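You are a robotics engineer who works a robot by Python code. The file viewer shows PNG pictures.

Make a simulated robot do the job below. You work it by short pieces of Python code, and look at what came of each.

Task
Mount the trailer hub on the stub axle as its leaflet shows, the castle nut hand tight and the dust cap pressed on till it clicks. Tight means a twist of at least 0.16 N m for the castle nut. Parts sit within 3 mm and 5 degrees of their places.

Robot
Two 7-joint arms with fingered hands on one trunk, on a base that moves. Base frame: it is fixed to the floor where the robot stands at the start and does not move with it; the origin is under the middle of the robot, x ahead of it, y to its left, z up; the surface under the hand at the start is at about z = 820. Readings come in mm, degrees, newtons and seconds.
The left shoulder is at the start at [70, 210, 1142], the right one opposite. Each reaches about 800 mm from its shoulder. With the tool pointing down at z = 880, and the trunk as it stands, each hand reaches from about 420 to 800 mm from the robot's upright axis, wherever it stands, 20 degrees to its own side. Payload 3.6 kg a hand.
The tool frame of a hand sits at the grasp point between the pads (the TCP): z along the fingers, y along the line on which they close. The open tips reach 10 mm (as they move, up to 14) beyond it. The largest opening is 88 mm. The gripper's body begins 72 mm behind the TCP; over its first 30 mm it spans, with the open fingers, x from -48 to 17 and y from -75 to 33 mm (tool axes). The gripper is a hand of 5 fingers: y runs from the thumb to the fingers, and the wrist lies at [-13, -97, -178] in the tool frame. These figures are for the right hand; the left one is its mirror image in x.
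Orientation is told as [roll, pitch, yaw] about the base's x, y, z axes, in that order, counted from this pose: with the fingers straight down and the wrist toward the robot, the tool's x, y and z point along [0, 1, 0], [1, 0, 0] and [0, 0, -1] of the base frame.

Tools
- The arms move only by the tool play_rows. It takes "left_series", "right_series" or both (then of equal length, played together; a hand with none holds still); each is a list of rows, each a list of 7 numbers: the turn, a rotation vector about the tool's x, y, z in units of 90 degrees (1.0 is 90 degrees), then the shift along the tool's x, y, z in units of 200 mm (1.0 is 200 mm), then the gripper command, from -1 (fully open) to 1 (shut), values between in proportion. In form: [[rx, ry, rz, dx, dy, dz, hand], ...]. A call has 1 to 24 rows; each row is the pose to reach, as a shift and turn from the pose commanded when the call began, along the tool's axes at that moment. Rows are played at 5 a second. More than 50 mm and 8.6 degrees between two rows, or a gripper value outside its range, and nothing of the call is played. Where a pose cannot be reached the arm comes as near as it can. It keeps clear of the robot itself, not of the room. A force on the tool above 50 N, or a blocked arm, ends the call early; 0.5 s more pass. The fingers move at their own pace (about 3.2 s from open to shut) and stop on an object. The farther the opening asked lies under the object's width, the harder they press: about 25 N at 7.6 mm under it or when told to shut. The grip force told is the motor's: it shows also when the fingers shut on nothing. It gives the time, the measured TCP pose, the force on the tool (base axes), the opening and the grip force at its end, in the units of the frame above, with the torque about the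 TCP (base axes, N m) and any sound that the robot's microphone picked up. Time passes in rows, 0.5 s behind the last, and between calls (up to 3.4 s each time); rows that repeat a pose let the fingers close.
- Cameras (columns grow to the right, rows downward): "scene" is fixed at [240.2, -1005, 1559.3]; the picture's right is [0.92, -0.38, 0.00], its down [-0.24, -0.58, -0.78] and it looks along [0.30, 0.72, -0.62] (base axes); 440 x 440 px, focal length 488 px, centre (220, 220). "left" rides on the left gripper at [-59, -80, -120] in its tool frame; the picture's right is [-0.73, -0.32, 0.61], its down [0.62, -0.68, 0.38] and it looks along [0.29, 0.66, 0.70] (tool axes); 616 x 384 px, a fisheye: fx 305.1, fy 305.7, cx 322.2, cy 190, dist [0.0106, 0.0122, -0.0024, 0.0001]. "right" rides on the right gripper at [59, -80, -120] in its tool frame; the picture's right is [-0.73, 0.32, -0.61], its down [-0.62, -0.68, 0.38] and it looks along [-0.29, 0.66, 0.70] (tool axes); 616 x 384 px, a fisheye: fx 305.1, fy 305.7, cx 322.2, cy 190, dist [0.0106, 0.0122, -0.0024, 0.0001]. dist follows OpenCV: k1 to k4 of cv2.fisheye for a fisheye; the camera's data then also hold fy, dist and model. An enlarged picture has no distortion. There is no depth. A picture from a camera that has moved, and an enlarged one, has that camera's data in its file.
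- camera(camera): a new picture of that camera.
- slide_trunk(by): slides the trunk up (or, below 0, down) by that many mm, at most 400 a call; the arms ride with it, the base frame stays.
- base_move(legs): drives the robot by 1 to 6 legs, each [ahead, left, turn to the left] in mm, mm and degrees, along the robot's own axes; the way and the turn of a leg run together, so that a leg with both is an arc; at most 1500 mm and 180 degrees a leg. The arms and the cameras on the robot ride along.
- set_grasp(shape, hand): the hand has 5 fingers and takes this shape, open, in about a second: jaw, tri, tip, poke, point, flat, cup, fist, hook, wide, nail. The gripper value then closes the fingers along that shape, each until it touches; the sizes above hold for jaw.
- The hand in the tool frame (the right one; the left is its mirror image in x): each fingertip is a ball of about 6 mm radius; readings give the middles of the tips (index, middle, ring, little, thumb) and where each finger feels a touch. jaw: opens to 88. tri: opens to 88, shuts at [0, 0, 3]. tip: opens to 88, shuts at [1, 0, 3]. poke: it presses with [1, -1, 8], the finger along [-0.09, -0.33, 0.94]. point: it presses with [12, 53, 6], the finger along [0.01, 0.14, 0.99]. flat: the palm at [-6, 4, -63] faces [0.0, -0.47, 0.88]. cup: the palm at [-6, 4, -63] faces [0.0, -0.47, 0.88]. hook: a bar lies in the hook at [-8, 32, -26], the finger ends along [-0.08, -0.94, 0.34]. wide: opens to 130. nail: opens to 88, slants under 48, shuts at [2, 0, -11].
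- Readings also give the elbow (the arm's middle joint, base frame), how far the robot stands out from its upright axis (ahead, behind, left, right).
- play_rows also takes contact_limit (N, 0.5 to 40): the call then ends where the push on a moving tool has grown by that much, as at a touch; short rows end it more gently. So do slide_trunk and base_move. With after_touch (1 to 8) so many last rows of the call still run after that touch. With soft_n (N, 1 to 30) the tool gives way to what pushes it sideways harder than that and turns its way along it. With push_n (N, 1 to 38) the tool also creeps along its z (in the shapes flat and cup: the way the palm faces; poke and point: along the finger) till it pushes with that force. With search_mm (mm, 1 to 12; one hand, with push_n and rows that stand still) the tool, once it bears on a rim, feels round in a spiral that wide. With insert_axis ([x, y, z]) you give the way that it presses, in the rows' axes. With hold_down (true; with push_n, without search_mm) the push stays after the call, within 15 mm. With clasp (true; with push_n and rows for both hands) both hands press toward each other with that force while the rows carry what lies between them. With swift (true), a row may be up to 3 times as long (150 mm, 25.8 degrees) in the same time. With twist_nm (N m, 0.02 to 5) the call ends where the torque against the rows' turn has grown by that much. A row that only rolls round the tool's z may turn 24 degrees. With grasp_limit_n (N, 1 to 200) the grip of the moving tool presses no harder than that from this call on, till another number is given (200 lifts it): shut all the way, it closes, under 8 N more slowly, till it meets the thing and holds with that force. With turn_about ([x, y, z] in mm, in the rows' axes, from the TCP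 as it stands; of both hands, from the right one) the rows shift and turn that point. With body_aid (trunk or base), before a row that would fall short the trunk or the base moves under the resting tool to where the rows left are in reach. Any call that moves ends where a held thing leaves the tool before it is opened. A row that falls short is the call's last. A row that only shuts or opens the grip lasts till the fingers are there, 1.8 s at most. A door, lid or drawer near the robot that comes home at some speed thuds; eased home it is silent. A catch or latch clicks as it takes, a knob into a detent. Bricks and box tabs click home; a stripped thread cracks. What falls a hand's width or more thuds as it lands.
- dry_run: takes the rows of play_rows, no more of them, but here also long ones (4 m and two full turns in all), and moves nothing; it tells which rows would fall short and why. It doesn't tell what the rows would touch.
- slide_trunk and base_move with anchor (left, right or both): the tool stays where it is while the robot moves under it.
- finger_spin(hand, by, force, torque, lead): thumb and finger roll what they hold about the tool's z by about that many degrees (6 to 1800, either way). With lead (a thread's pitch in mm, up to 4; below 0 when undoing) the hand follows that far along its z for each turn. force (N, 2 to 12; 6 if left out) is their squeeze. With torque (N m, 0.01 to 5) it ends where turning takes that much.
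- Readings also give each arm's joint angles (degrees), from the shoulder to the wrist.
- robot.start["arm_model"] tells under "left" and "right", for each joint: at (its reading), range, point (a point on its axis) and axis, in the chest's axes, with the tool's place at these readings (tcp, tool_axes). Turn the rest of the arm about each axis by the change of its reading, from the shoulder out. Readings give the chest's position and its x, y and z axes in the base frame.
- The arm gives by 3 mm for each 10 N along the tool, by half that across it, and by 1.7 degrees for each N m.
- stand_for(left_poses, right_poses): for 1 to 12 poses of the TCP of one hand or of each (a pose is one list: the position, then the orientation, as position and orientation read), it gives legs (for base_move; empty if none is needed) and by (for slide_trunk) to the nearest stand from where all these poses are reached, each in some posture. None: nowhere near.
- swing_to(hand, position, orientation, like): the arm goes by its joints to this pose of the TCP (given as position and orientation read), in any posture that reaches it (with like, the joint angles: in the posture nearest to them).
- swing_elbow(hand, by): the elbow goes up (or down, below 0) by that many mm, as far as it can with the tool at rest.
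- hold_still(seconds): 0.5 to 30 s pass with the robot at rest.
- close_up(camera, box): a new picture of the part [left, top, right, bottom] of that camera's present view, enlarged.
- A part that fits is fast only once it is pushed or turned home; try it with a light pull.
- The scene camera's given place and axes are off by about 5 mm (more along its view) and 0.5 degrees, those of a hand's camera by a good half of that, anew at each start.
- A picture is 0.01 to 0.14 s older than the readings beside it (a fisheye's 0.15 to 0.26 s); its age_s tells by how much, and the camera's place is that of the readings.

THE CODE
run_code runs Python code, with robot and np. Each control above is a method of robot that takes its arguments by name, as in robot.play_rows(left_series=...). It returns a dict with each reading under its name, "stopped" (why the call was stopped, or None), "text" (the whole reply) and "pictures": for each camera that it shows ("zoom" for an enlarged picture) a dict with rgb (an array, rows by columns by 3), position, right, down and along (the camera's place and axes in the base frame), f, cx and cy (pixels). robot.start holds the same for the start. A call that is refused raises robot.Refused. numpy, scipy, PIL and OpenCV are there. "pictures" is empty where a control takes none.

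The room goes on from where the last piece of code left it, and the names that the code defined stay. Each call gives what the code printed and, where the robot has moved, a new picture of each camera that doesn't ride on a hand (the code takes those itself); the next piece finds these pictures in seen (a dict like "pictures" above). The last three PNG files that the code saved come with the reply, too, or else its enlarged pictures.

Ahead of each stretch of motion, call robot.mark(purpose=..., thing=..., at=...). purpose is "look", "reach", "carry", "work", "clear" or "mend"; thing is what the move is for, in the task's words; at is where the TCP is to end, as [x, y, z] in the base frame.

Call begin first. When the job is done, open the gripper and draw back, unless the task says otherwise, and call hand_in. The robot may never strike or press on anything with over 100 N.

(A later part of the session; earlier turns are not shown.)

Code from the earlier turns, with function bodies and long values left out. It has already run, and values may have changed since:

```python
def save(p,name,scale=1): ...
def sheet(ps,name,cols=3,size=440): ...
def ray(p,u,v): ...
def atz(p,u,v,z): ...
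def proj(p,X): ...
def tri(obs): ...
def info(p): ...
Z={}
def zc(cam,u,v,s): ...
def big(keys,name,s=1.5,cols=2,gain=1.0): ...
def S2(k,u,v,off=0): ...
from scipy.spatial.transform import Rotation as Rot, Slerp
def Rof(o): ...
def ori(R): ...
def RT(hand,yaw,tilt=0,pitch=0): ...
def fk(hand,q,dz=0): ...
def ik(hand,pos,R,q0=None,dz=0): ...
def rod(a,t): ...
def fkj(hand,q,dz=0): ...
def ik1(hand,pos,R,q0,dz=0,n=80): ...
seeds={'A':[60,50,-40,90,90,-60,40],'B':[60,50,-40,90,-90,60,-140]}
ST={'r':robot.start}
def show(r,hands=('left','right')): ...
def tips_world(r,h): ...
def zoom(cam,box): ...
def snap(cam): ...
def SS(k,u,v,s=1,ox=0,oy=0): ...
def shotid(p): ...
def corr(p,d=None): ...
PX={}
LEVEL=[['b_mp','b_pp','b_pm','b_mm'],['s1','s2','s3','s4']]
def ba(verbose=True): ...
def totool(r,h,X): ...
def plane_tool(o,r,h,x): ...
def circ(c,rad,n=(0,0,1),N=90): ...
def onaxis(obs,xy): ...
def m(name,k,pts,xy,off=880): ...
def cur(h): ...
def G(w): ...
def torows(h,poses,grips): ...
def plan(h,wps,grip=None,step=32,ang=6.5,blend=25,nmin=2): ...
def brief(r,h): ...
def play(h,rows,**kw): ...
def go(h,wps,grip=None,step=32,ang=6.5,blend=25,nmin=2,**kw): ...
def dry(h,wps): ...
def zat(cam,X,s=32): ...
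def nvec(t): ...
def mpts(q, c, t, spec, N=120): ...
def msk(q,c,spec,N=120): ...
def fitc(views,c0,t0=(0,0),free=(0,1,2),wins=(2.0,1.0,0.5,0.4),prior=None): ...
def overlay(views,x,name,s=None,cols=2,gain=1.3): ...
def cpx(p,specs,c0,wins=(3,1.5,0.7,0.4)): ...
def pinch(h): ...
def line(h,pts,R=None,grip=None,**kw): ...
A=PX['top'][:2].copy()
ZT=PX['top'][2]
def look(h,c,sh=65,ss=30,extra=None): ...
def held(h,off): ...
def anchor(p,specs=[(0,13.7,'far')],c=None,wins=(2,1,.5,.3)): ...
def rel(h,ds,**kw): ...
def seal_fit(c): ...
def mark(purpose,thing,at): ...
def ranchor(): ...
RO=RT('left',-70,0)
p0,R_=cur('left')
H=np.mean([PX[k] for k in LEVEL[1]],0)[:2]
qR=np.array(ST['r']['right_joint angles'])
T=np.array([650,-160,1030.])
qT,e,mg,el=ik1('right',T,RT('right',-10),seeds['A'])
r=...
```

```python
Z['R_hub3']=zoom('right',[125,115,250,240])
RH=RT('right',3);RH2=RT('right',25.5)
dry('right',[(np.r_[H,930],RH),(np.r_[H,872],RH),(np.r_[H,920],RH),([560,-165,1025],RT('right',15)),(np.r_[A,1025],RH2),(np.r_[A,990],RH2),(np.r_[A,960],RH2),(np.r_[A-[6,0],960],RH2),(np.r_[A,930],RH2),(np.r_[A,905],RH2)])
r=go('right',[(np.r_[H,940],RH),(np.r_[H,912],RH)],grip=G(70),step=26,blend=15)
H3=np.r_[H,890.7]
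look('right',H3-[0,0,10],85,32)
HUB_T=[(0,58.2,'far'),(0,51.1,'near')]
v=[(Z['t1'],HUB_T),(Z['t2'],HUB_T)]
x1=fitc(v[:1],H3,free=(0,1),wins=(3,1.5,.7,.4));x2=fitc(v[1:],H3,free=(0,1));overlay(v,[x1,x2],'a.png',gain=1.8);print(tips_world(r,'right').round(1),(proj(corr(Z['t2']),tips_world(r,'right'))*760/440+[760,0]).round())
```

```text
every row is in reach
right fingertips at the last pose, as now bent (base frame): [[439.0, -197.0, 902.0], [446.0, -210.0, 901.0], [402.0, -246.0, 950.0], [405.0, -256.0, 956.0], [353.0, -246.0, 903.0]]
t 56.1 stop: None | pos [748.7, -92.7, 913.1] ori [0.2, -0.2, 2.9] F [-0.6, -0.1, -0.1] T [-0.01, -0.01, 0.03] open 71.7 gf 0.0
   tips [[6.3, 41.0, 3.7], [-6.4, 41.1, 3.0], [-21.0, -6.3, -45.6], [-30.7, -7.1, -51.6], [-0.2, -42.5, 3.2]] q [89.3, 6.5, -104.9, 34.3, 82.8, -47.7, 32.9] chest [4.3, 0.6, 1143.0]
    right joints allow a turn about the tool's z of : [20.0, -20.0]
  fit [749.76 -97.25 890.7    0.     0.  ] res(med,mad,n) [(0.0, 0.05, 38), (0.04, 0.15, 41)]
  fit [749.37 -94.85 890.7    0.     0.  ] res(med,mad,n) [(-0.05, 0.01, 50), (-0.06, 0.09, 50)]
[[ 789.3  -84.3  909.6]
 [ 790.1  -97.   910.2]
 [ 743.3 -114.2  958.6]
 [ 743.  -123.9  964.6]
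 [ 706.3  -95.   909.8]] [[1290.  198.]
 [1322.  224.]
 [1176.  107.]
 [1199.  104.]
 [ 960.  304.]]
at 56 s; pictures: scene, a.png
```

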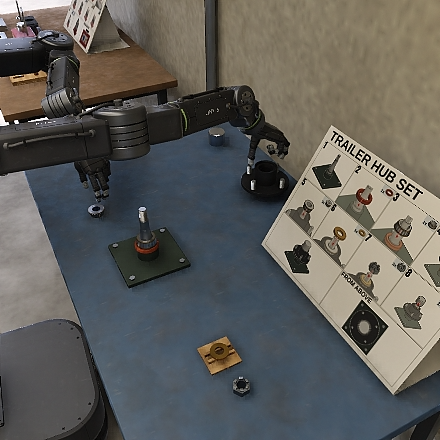

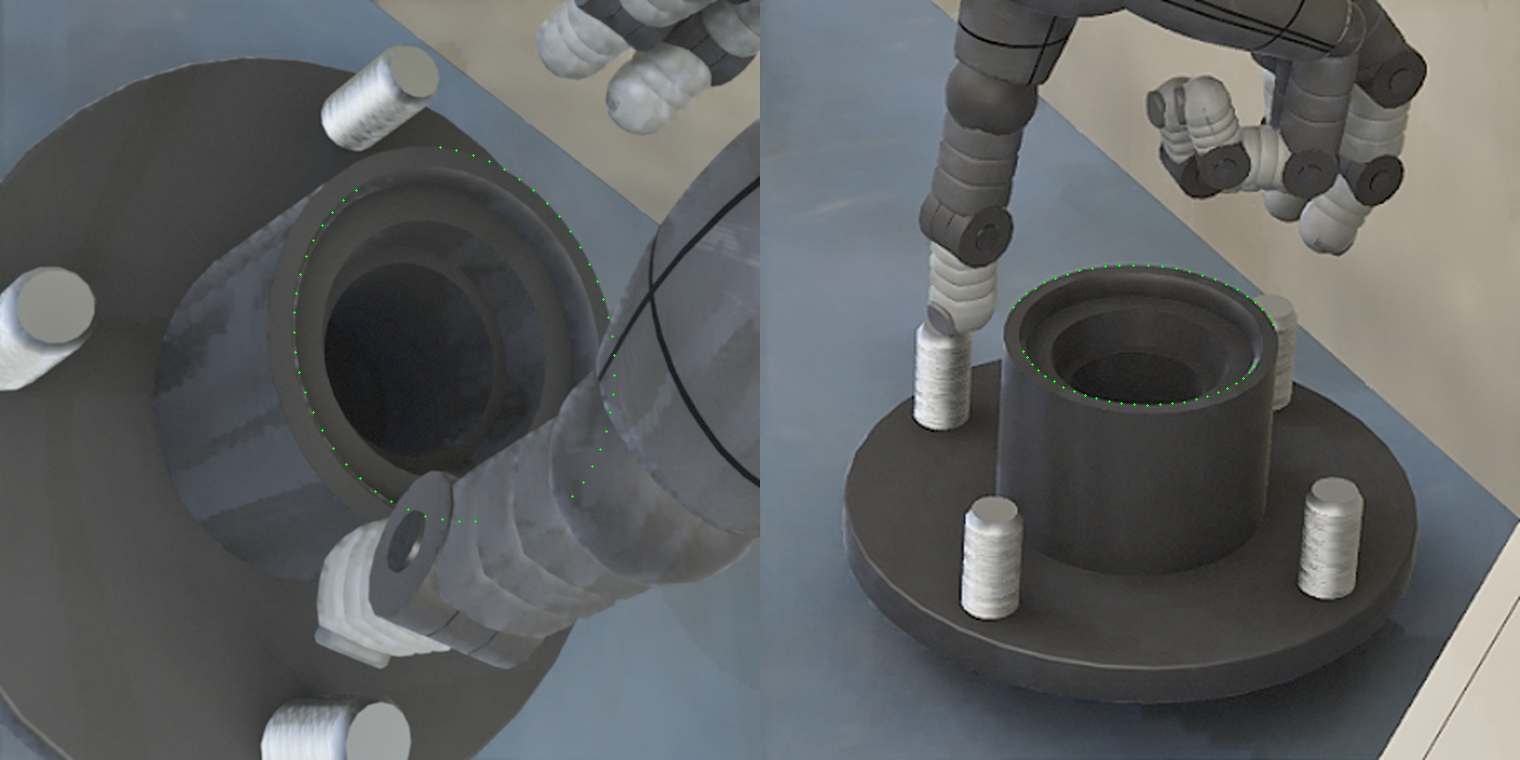

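```python
tgt=np.array([750.0,-96.3,875])
r=line('right',[tgt+[0,0,d] for d in [32,23,14,7,2.5,0]],RH)
if r['stopped'] is None and not r.get('right_touch'):
    r=rel('right',[[0,0,0]]*6,grip=1.0)
look('right',H3-[0,0,10],85,32)
v=[(Z['t1'],HUB_T),(Z['t2'],HUB_T)]
xh=fitc(v,H3,wins=(3,1.5,.7,.4));overlay(v,xh,'a.png',gain=1.8);print(tips_world(r,'right').round(1))
```

```text
t 57.8 stop: None | pos [750.1, -97.8, 873.4] ori [-0.1, 0.1, 2.9] F [0.7, 0.0, 0.4] T [-0.02, 0.0, 0.02] open 71.7 gf 0.2
   tips [[6.3, 41.0, 3.7], [-6.4, 41.1, 3.0], [-21.0, -6.3, -45.6], [-30.7, -7.1, -51.6], [-0.2, -42.5, 3.2]] q [84.6, 4.1, -103.8, 28.0, 82.3, -44.7, 29.4] chest [4.4, 0.7, 1143.0]
    right joints allow a turn about the tool's z of : [20.0, -10.0]
t 60.1 stop: None | pos [749.1, -99.2, 873.2] ori [-0.1, 0.2, 3.1] F [1.1, -1.0, 0.1] T [0.01, -0.06, 0.07] open 44.5 gf 24.9
   tips [[7.6, 30.8, 2.7], [-7.6, 29.0, 3.5], [-20.7, -4.7, -53.6], [-31.2, -4.7, -58.6], [-0.7, -32.9, 2.9]] q [84.5, 4.2, -103.7, 28.1, 82.3, -44.6, 29.3] chest [4.5, 0.4, 1143.0]
    left_mean force : [-0.11, 0.01, 0.05]
    right_mean force : [0.18, -0.29, -0.07]
    right_touch : [[6.1, 27.2, 3.4], [-6.5, 25.8, 2.6], None, None, [-0.2, -30.5, 3.1]]
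    right joints allow a turn about the tool's z of : [20.0, -10.0]
  fit [751.02 -95.82 891.2    0.     0.  ] res(med,mad,n) [(0.05, 0.06, 30), (0.01, 0.07, 41), (-0.07, 0.18, 44), (0.04, 0.23, 38)]
[[ 779.4  -90.   870.4]
 [ 778.5 -105.2  869.6]
 [ 745.7 -120.   926.9]
 [ 746.3 -130.5  931.9]
 [ 716.3 -101.7  870.4]]
at 60 s; pictures: scene, a.png
```

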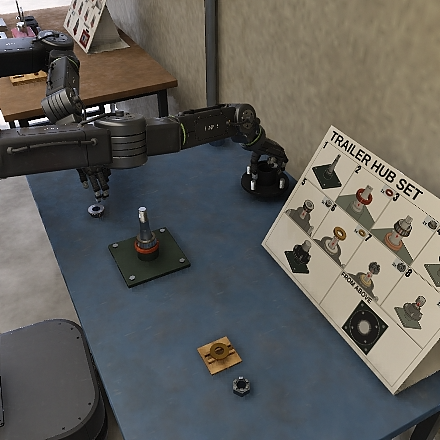

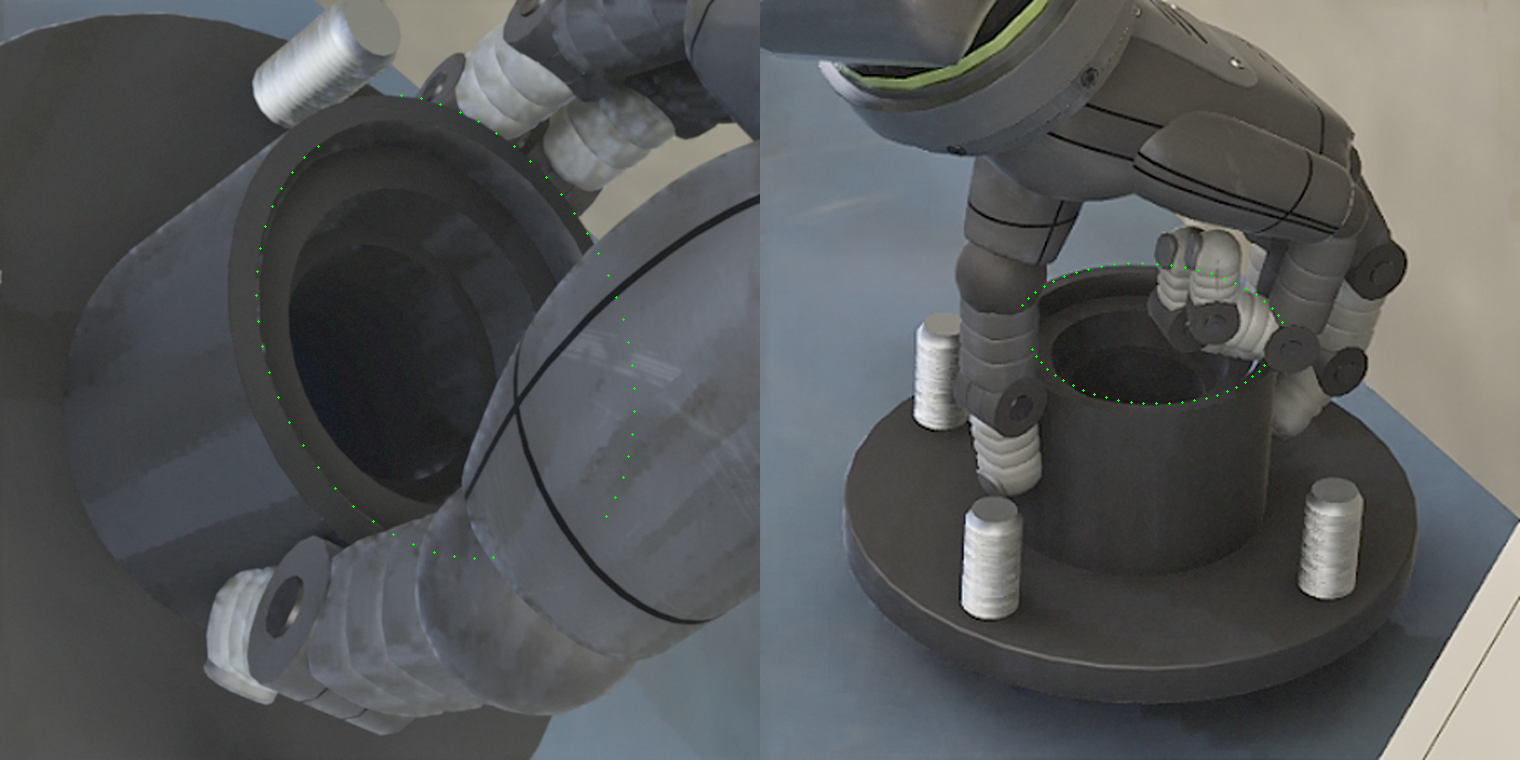

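```python
mark('carry','trailer hub',np.r_[A,908])
r=rel('right',[[0,0,z] for z in [2,6,12,20,28]])
c=H3+[0,-1,26]
look('right',c-[0,0,10],85,32)
HUB_S=[(0,51.1,(-170,-90)),(-41,122.9,[(150,165),(-10,20)]),(-49.9,123.2,'near')]
HUB_R=[(0,51.1,'near'),(-41,122.9,(40,190))]
v=[(Z['t1'],HUB_R),(Z['t2'],HUB_S)]
xh=fitc(v,c,free=range(5),wins=(4,2,1,.7,.4));overlay(v,xh,'a.png',gain=1.8);print(totool(r,'right',xh[:3]))
```

```text
t 62.4 stop: None | pos [749.2, -98.3, 902.0] ori [-0.3, 0.2, 3.0] F [-0.2, -0.7, -15.0] T [-0.06, 0.01, 0.0] open 43.8 gf 25.2
   tips [[7.6, 30.8, 2.7], [-7.6, 29.0, 3.5], [-21.8, -4.3, -55.3], [-31.2, -4.7, -58.6], [1.2, -32.5, 3.6]] q [89.4, 6.9, -107.8, 34.9, 84.7, -46.4, 33.2] chest [6.3, 0.2, 1142.3]
    right_touch : [[6.5, 26.9, 4.1], [-6.2, 24.7, 3.4], None, None, [2.1, -29.5, 3.3]]
    right joints allow a turn about the tool's z of : [20.0, -20.0]
  fit [748.29 -93.44 918.04   0.05   3.22] res(med,mad,n) [(-0.0, 0.08, 45), (-0.0, 0.04, 10), (-0.06, 0.07, 26), (-0.05, 0.05, 16), (0.09, 0.11, 50)]
[  4.81468209  -0.70568224 -16.06666597]
at 62 s; pictures: scene, a.png
```

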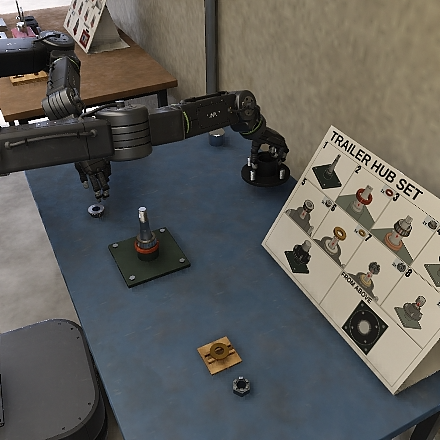

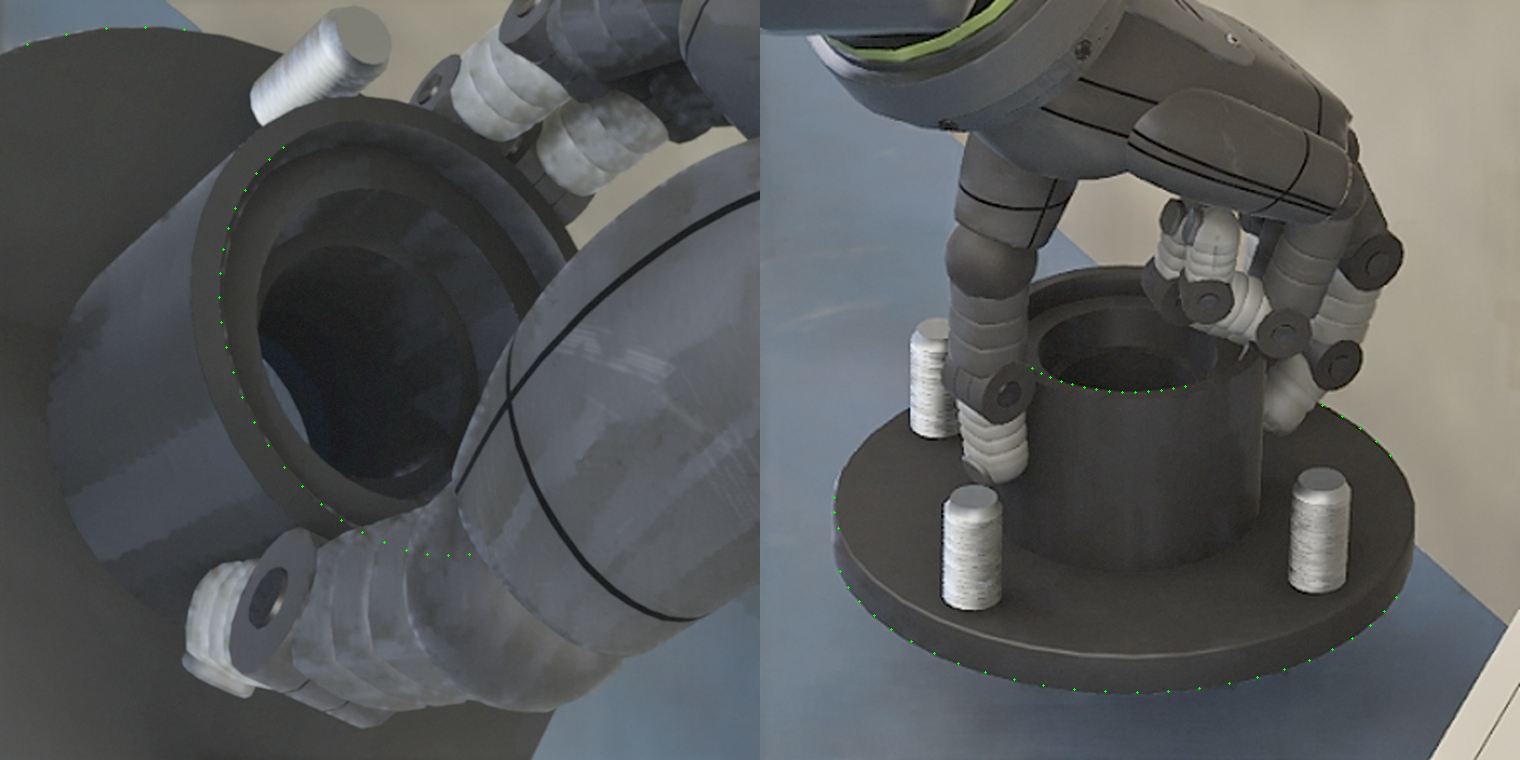

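```python
offh=totool(r,'right',xh[:3]);nh=nvec(xh[3:])@cur('right')[1]
def level(R,n_tool):
    n=R@n_tool;ax=np.cross(n,[0,0,1.]);return Rot.from_rotvec(ax/np.linalg.norm(ax)*np.arcsin(np.linalg.norm(ax))).as_matrix()@R
RH3=level(RH2,nh);print(ori(RH3))
tgt=np.r_[A,ZT+71+8]-RH3@offh
r=go('right',[([505,-187,1024],level(RT('right',19),nh)),(tgt+[0,0,7],RH3),(tgt,RH3)],step=24)
c=held('right',offh);print(c)
Z['t1']=zat('right',c-[0,0,10],85);Z['t2']=zat('scene',c-[0,0,45],48);Z['t3']=zat('left',c-[0,0,70],60)
big(['t1','t2','t3'],'a.png',1,3,1.6);save(snap('left'),'b.png',2);save(snap('right'),'c.png',2)
```

```text
[ 2.91587112 -0.0237092  25.49939657]
t 67.4 stop: None | pos [400.6, -228.1, 1014.1] ori [3.3, -0.3, 25.5] F [-0.8, 0.7, -15.1] T [-0.07, 0.01, -0.01] open 42.5 gf 24.8
   tips [[7.6, 29.8, 2.6], [-6.8, 28.8, 3.3], [-21.8, -4.3, -55.3], [-31.2, -4.7, -58.6], [-0.1, -32.9, 3.1]] q [122.0, 83.0, -111.4, 138.7, 82.5, -60.6, 35.1] chest [4.8, -2.3, 1143.2]
    right_touch : [[7.1, 26.4, 3.1], [-5.5, 25.9, 4.3], None, None, [0.7, -29.8, 2.9]]
    right joints allow a turn about the tool's z of : [110.0, -110.0]
[ 398.21478323 -224.93689261 1030.41325838]
at 67 s; pictures: scene, a.png, b.png, c.png
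```

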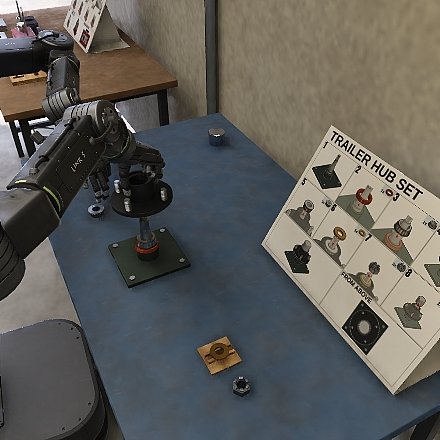

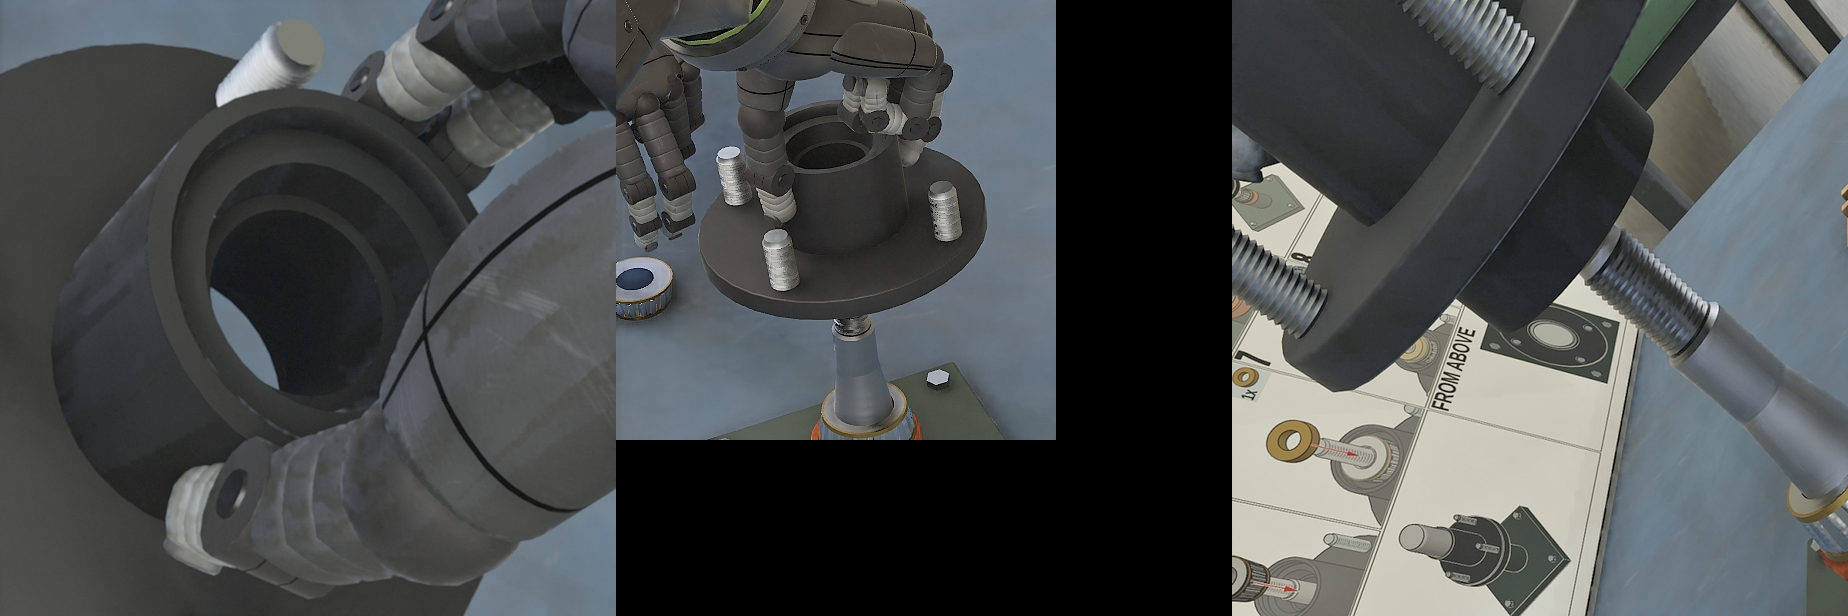

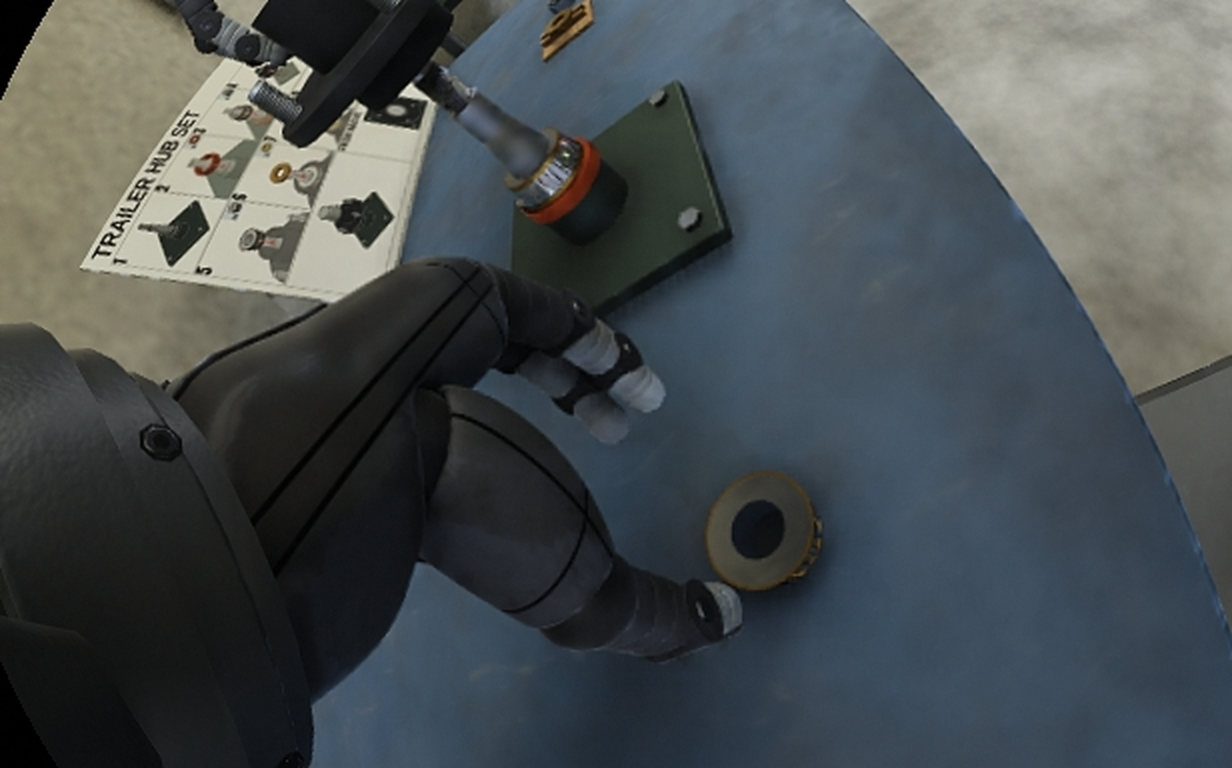

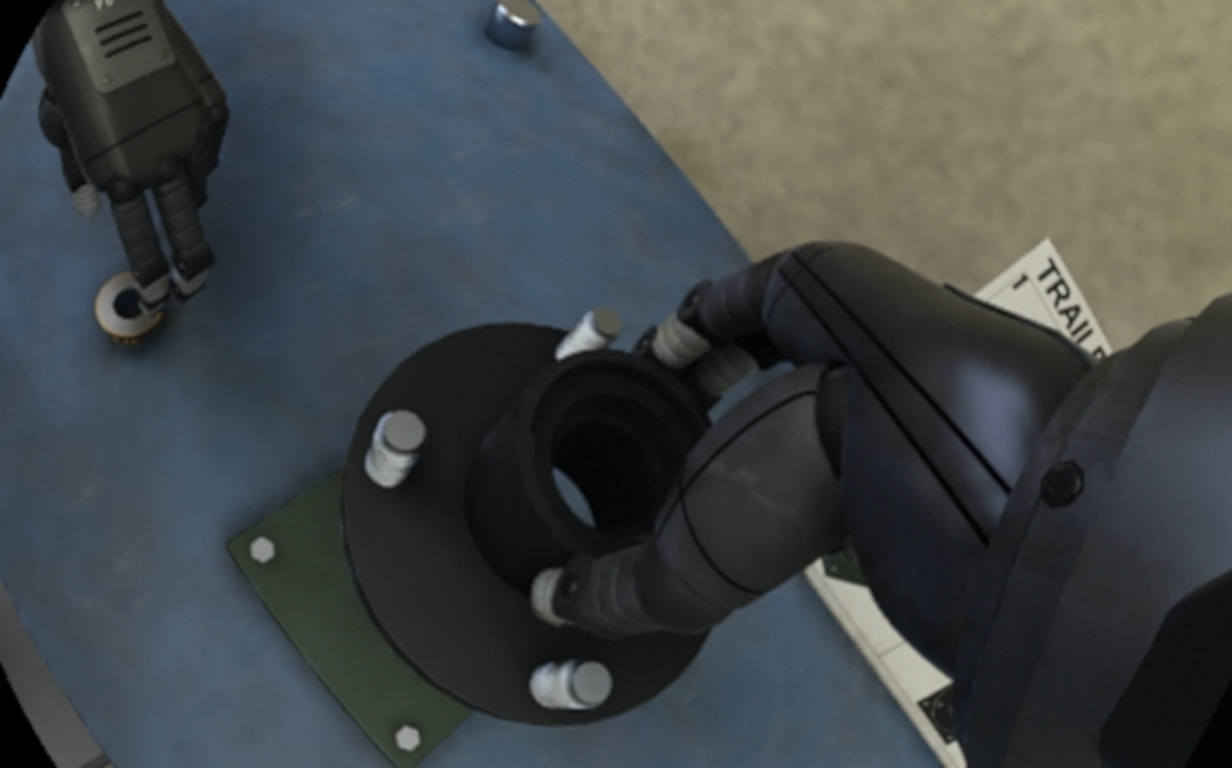

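```python
def banchor(cam,b='b_mp'):
    p=zat(cam,PX[b],32);anchor(p,[(0,11.2,'all')],PX[b],wins=(3,1.5,.7,.4));return p
def hubfit(c,t0=(0,0),wins=(4,2,1,.7,.4)):
    banchor('right');banchor('left')
    Z['t1']=zat('right',c-[0,0,35],112);Z['t2']=zat('scene',c-[0,0,35],42);Z['t3']=zat('left',c-[0,0,55],65)
    v=[(Z['t1'],[(0,51.1,(90,200)),(-41,122.9,[(50,90),(260,280)]),(-49.9,123.2,(130,220))]),(Z['t2'],[(0,51.1,(-130,-70)),(-41,122.9,[(150,165),(-10,20)]),(-49.9,123.2,'near')]),(Z['t3'],[(-49.9,123.2,'near')])]
    x=fitc(v,c,t0,free=range(5),wins=wins);overlay(v,x,'a.png',gain=1.8)
    n=nvec(x[3:]);print('top off',(x[:2]-A).round(2),'bottom off',((x[:3]-71*n)[:2]-A).round(2),'tool',totool(ST['r'],'right',x[:3]).round(1));return x
xh=hubfit(c)
```

```text
fit [ 337.88 -172.73  833.75    0.      0.  ] res(med,mad,n) [(-0.12, 0.15, 119)]
  fit [ 339.34 -174.44  833.75    0.      0.  ] res(med,mad,n) [(-0.1, 0.12, 120)]
  fit [ 397.86 -225.15 1030.09   -2.46    3.3 ] res(med,mad,n) [(-0.0, 0.05, 37), (0.07, 0.11, 14), (0.19, 0.11, 29), (-0.13, 0.09, 19), (0.11, 0.05, 16), (0.04, 0.1, 50), (0.0, 0.09, 40)]
top off [-0.98 -0.06] bottom off [ 2.06 -4.15] tool [  4.8  -1.1 -15.7]
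at 67 s; pictures: a.png
```

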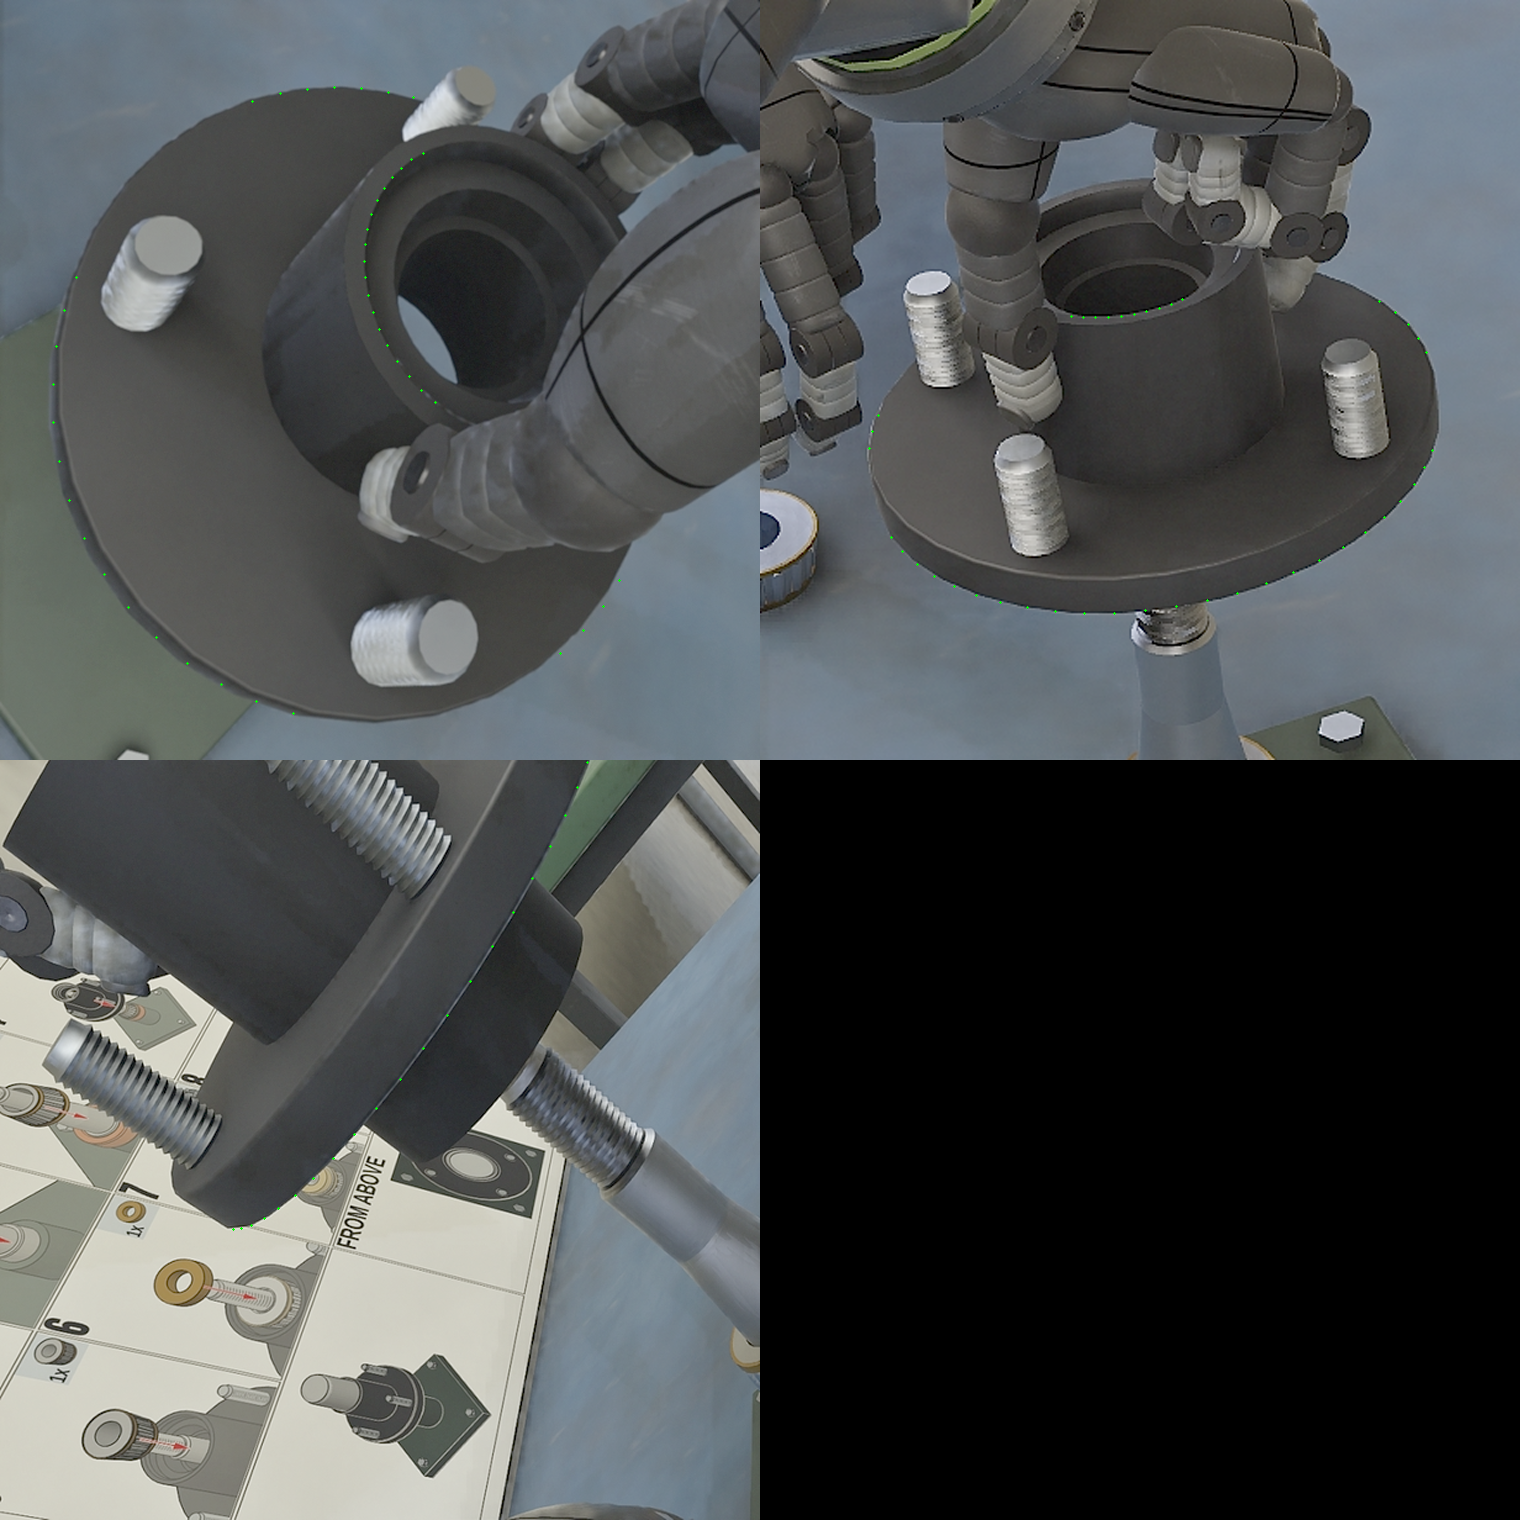

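```python
d=(A-(xh[:3]-62*nvec(xh[3:]))[:2])
r=rel('right',[np.r_[d*min(1,z/10),-z] for z in [3,8,15,23,32,41,50,59,67,74,80,85,88,90]])
xh=hubfit(xh[:3]+np.r_[d,-90],xh[3:])
```

```text
t 70.5 stop: None | pos [400.6, -227.5, 925.1] ori [3.3, -0.3, 25.5] F [-0.5, 0.3, -14.3] T [-0.04, -0.01, 0.02] open 42.5 gf 25.3
   tips [[7.3, 29.7, 3.2], [-6.4, 28.4, 3.0], [-21.8, -4.3, -55.3], [-31.2, -4.7, -58.6], [-0.1, -32.9, 3.1]] q [108.1, 82.7, -118.4, 139.3, 62.0, -49.2, 41.7] chest [4.7, -2.4, 1143.2]
    right_touch : [[6.9, 27.0, 3.1], [-6.0, 26.9, 4.1], None, None, [0.7, -30.7, 3.2]]
    right joints allow a turn about the tool's z of : [20.0, -140.0]
  fit [ 339.17 -173.6   833.75    0.      0.  ] res(med,mad,n) [(-0.15, 0.16, 116)]
  fit [ 339.24 -174.6   833.75    0.      0.  ] res(med,mad,n) [(-0.09, 0.11, 120)]
  fit [ 397.07 -222.2   939.66   -2.64    2.94] res(med,mad,n) [(0.13, 0.05, 37), (-0.1, 0.07, 21), (0.08, 0.16, 29), (-0.09, 0.1, 15), (-0.01, 0.15, 16), (0.1, 0.12, 49), (-0.1, 0.11, 48)]
top off [-1.77  2.89] bottom off [ 1.5  -0.75] tool [  7.1  -0.8 -14.2]
at 71 s; pictures: scene, a.png
```

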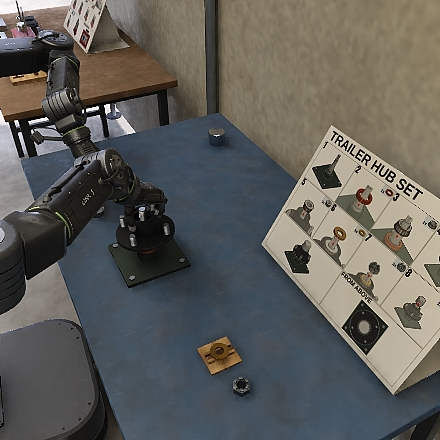

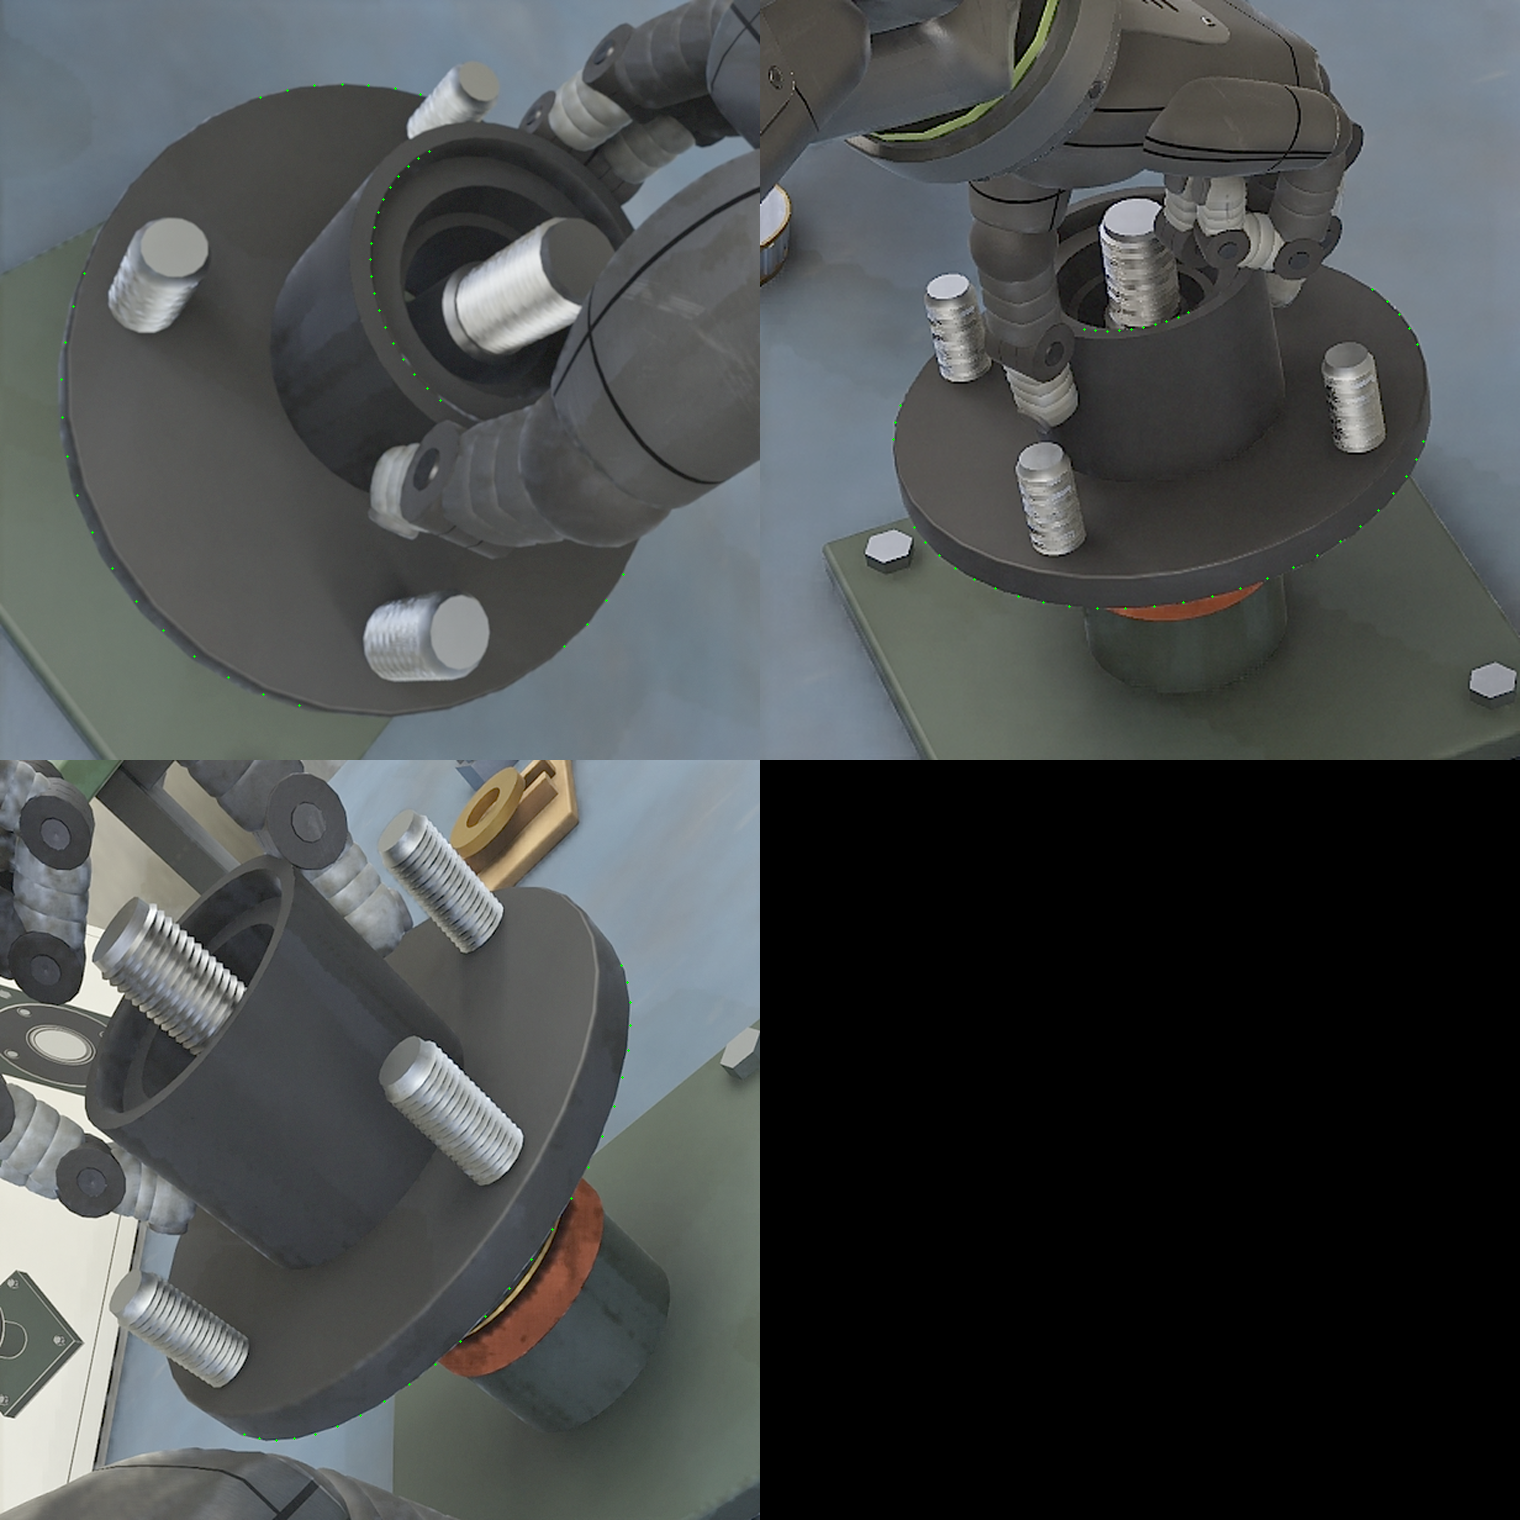

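```python
r=rel('right',[[-0.8,0.3,-1.5],[-1.2,0.4,-3.5],[-1.2,0.4,-5.5],[-1.1,0.3,-7.5],[-0.6,-0.2,-9],[0,-0.8,-10.5],[0.5,-1.4,-12],[0.8,-1.8,-13.5],[0.8,-1.8,-15],[0.8,-1.8,-16.5],[0.8,-1.8,-18]],contact_limit=10)
xh=hubfit(xh[:3]+[0.5,-1,r['right_position'][2]-925.1],xh[3:]/2,wins=(5,3,2,1,.7,.4))
```

```text
t 73.5 stop: stopped in row 11 (right hand): the force on the tool changed by as much as was asked; the commanded pose now lies on the row's line, as far along as the tool got | pos [401.5, -227.5, 911.5] ori [3.3, -0.1, 25.4] F [-1.2, 0.3, -11.4] T [-0.02, 0.11, -0.04] open 42.5 gf 25.0
   tips [[7.3, 29.7, 3.2], [-8.5, 28.0, 2.5], [-21.8, -4.3, -55.3], [-31.2, -4.7, -58.6], [0.8, -33.6, 2.2]] q [105.7, 82.0, -119.1, 138.3, 59.3, -47.4, 42.5] chest [4.3, -1.6, 1142.6]
    right_touch : [[5.4, 27.1, 2.7], [-6.5, 25.1, 3.2], None, None, [0.9, -30.5, 3.8]]
    right joints allow a turn about the tool's z of : [130.0, -150.0]
    stopped in row 11 (right hand) : the force on the tool changed by as much as was asked; the commanded pose now lies on the row's line, as far along as the tool got
  fit [ 338.53 -172.86  833.75    0.      0.  ] res(med,mad,n) [(-0.12, 0.14, 114)]
  fit [ 339.13 -175.15  833.75    0.      0.  ] res(med,mad,n) [(-0.08, 0.12, 120)]
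  fit [ 398.96 -224.24  926.45   -0.2     0.81] res(med,mad,n) [(-0.27, 0.06, 6), (0.04, 0.05, 7), (-0.0, 0.11, 30), (-0.07, 0.1, 18), (0.14, 0.11, 16), (0.02, 0.1, 46), (-0.01, 0.09, 48)]
top off [0.12 0.85] bottom off [ 0.37 -0.16] tool [  4.9  -0.9 -14.7]
at 74 s; pictures: scene, a.png
```

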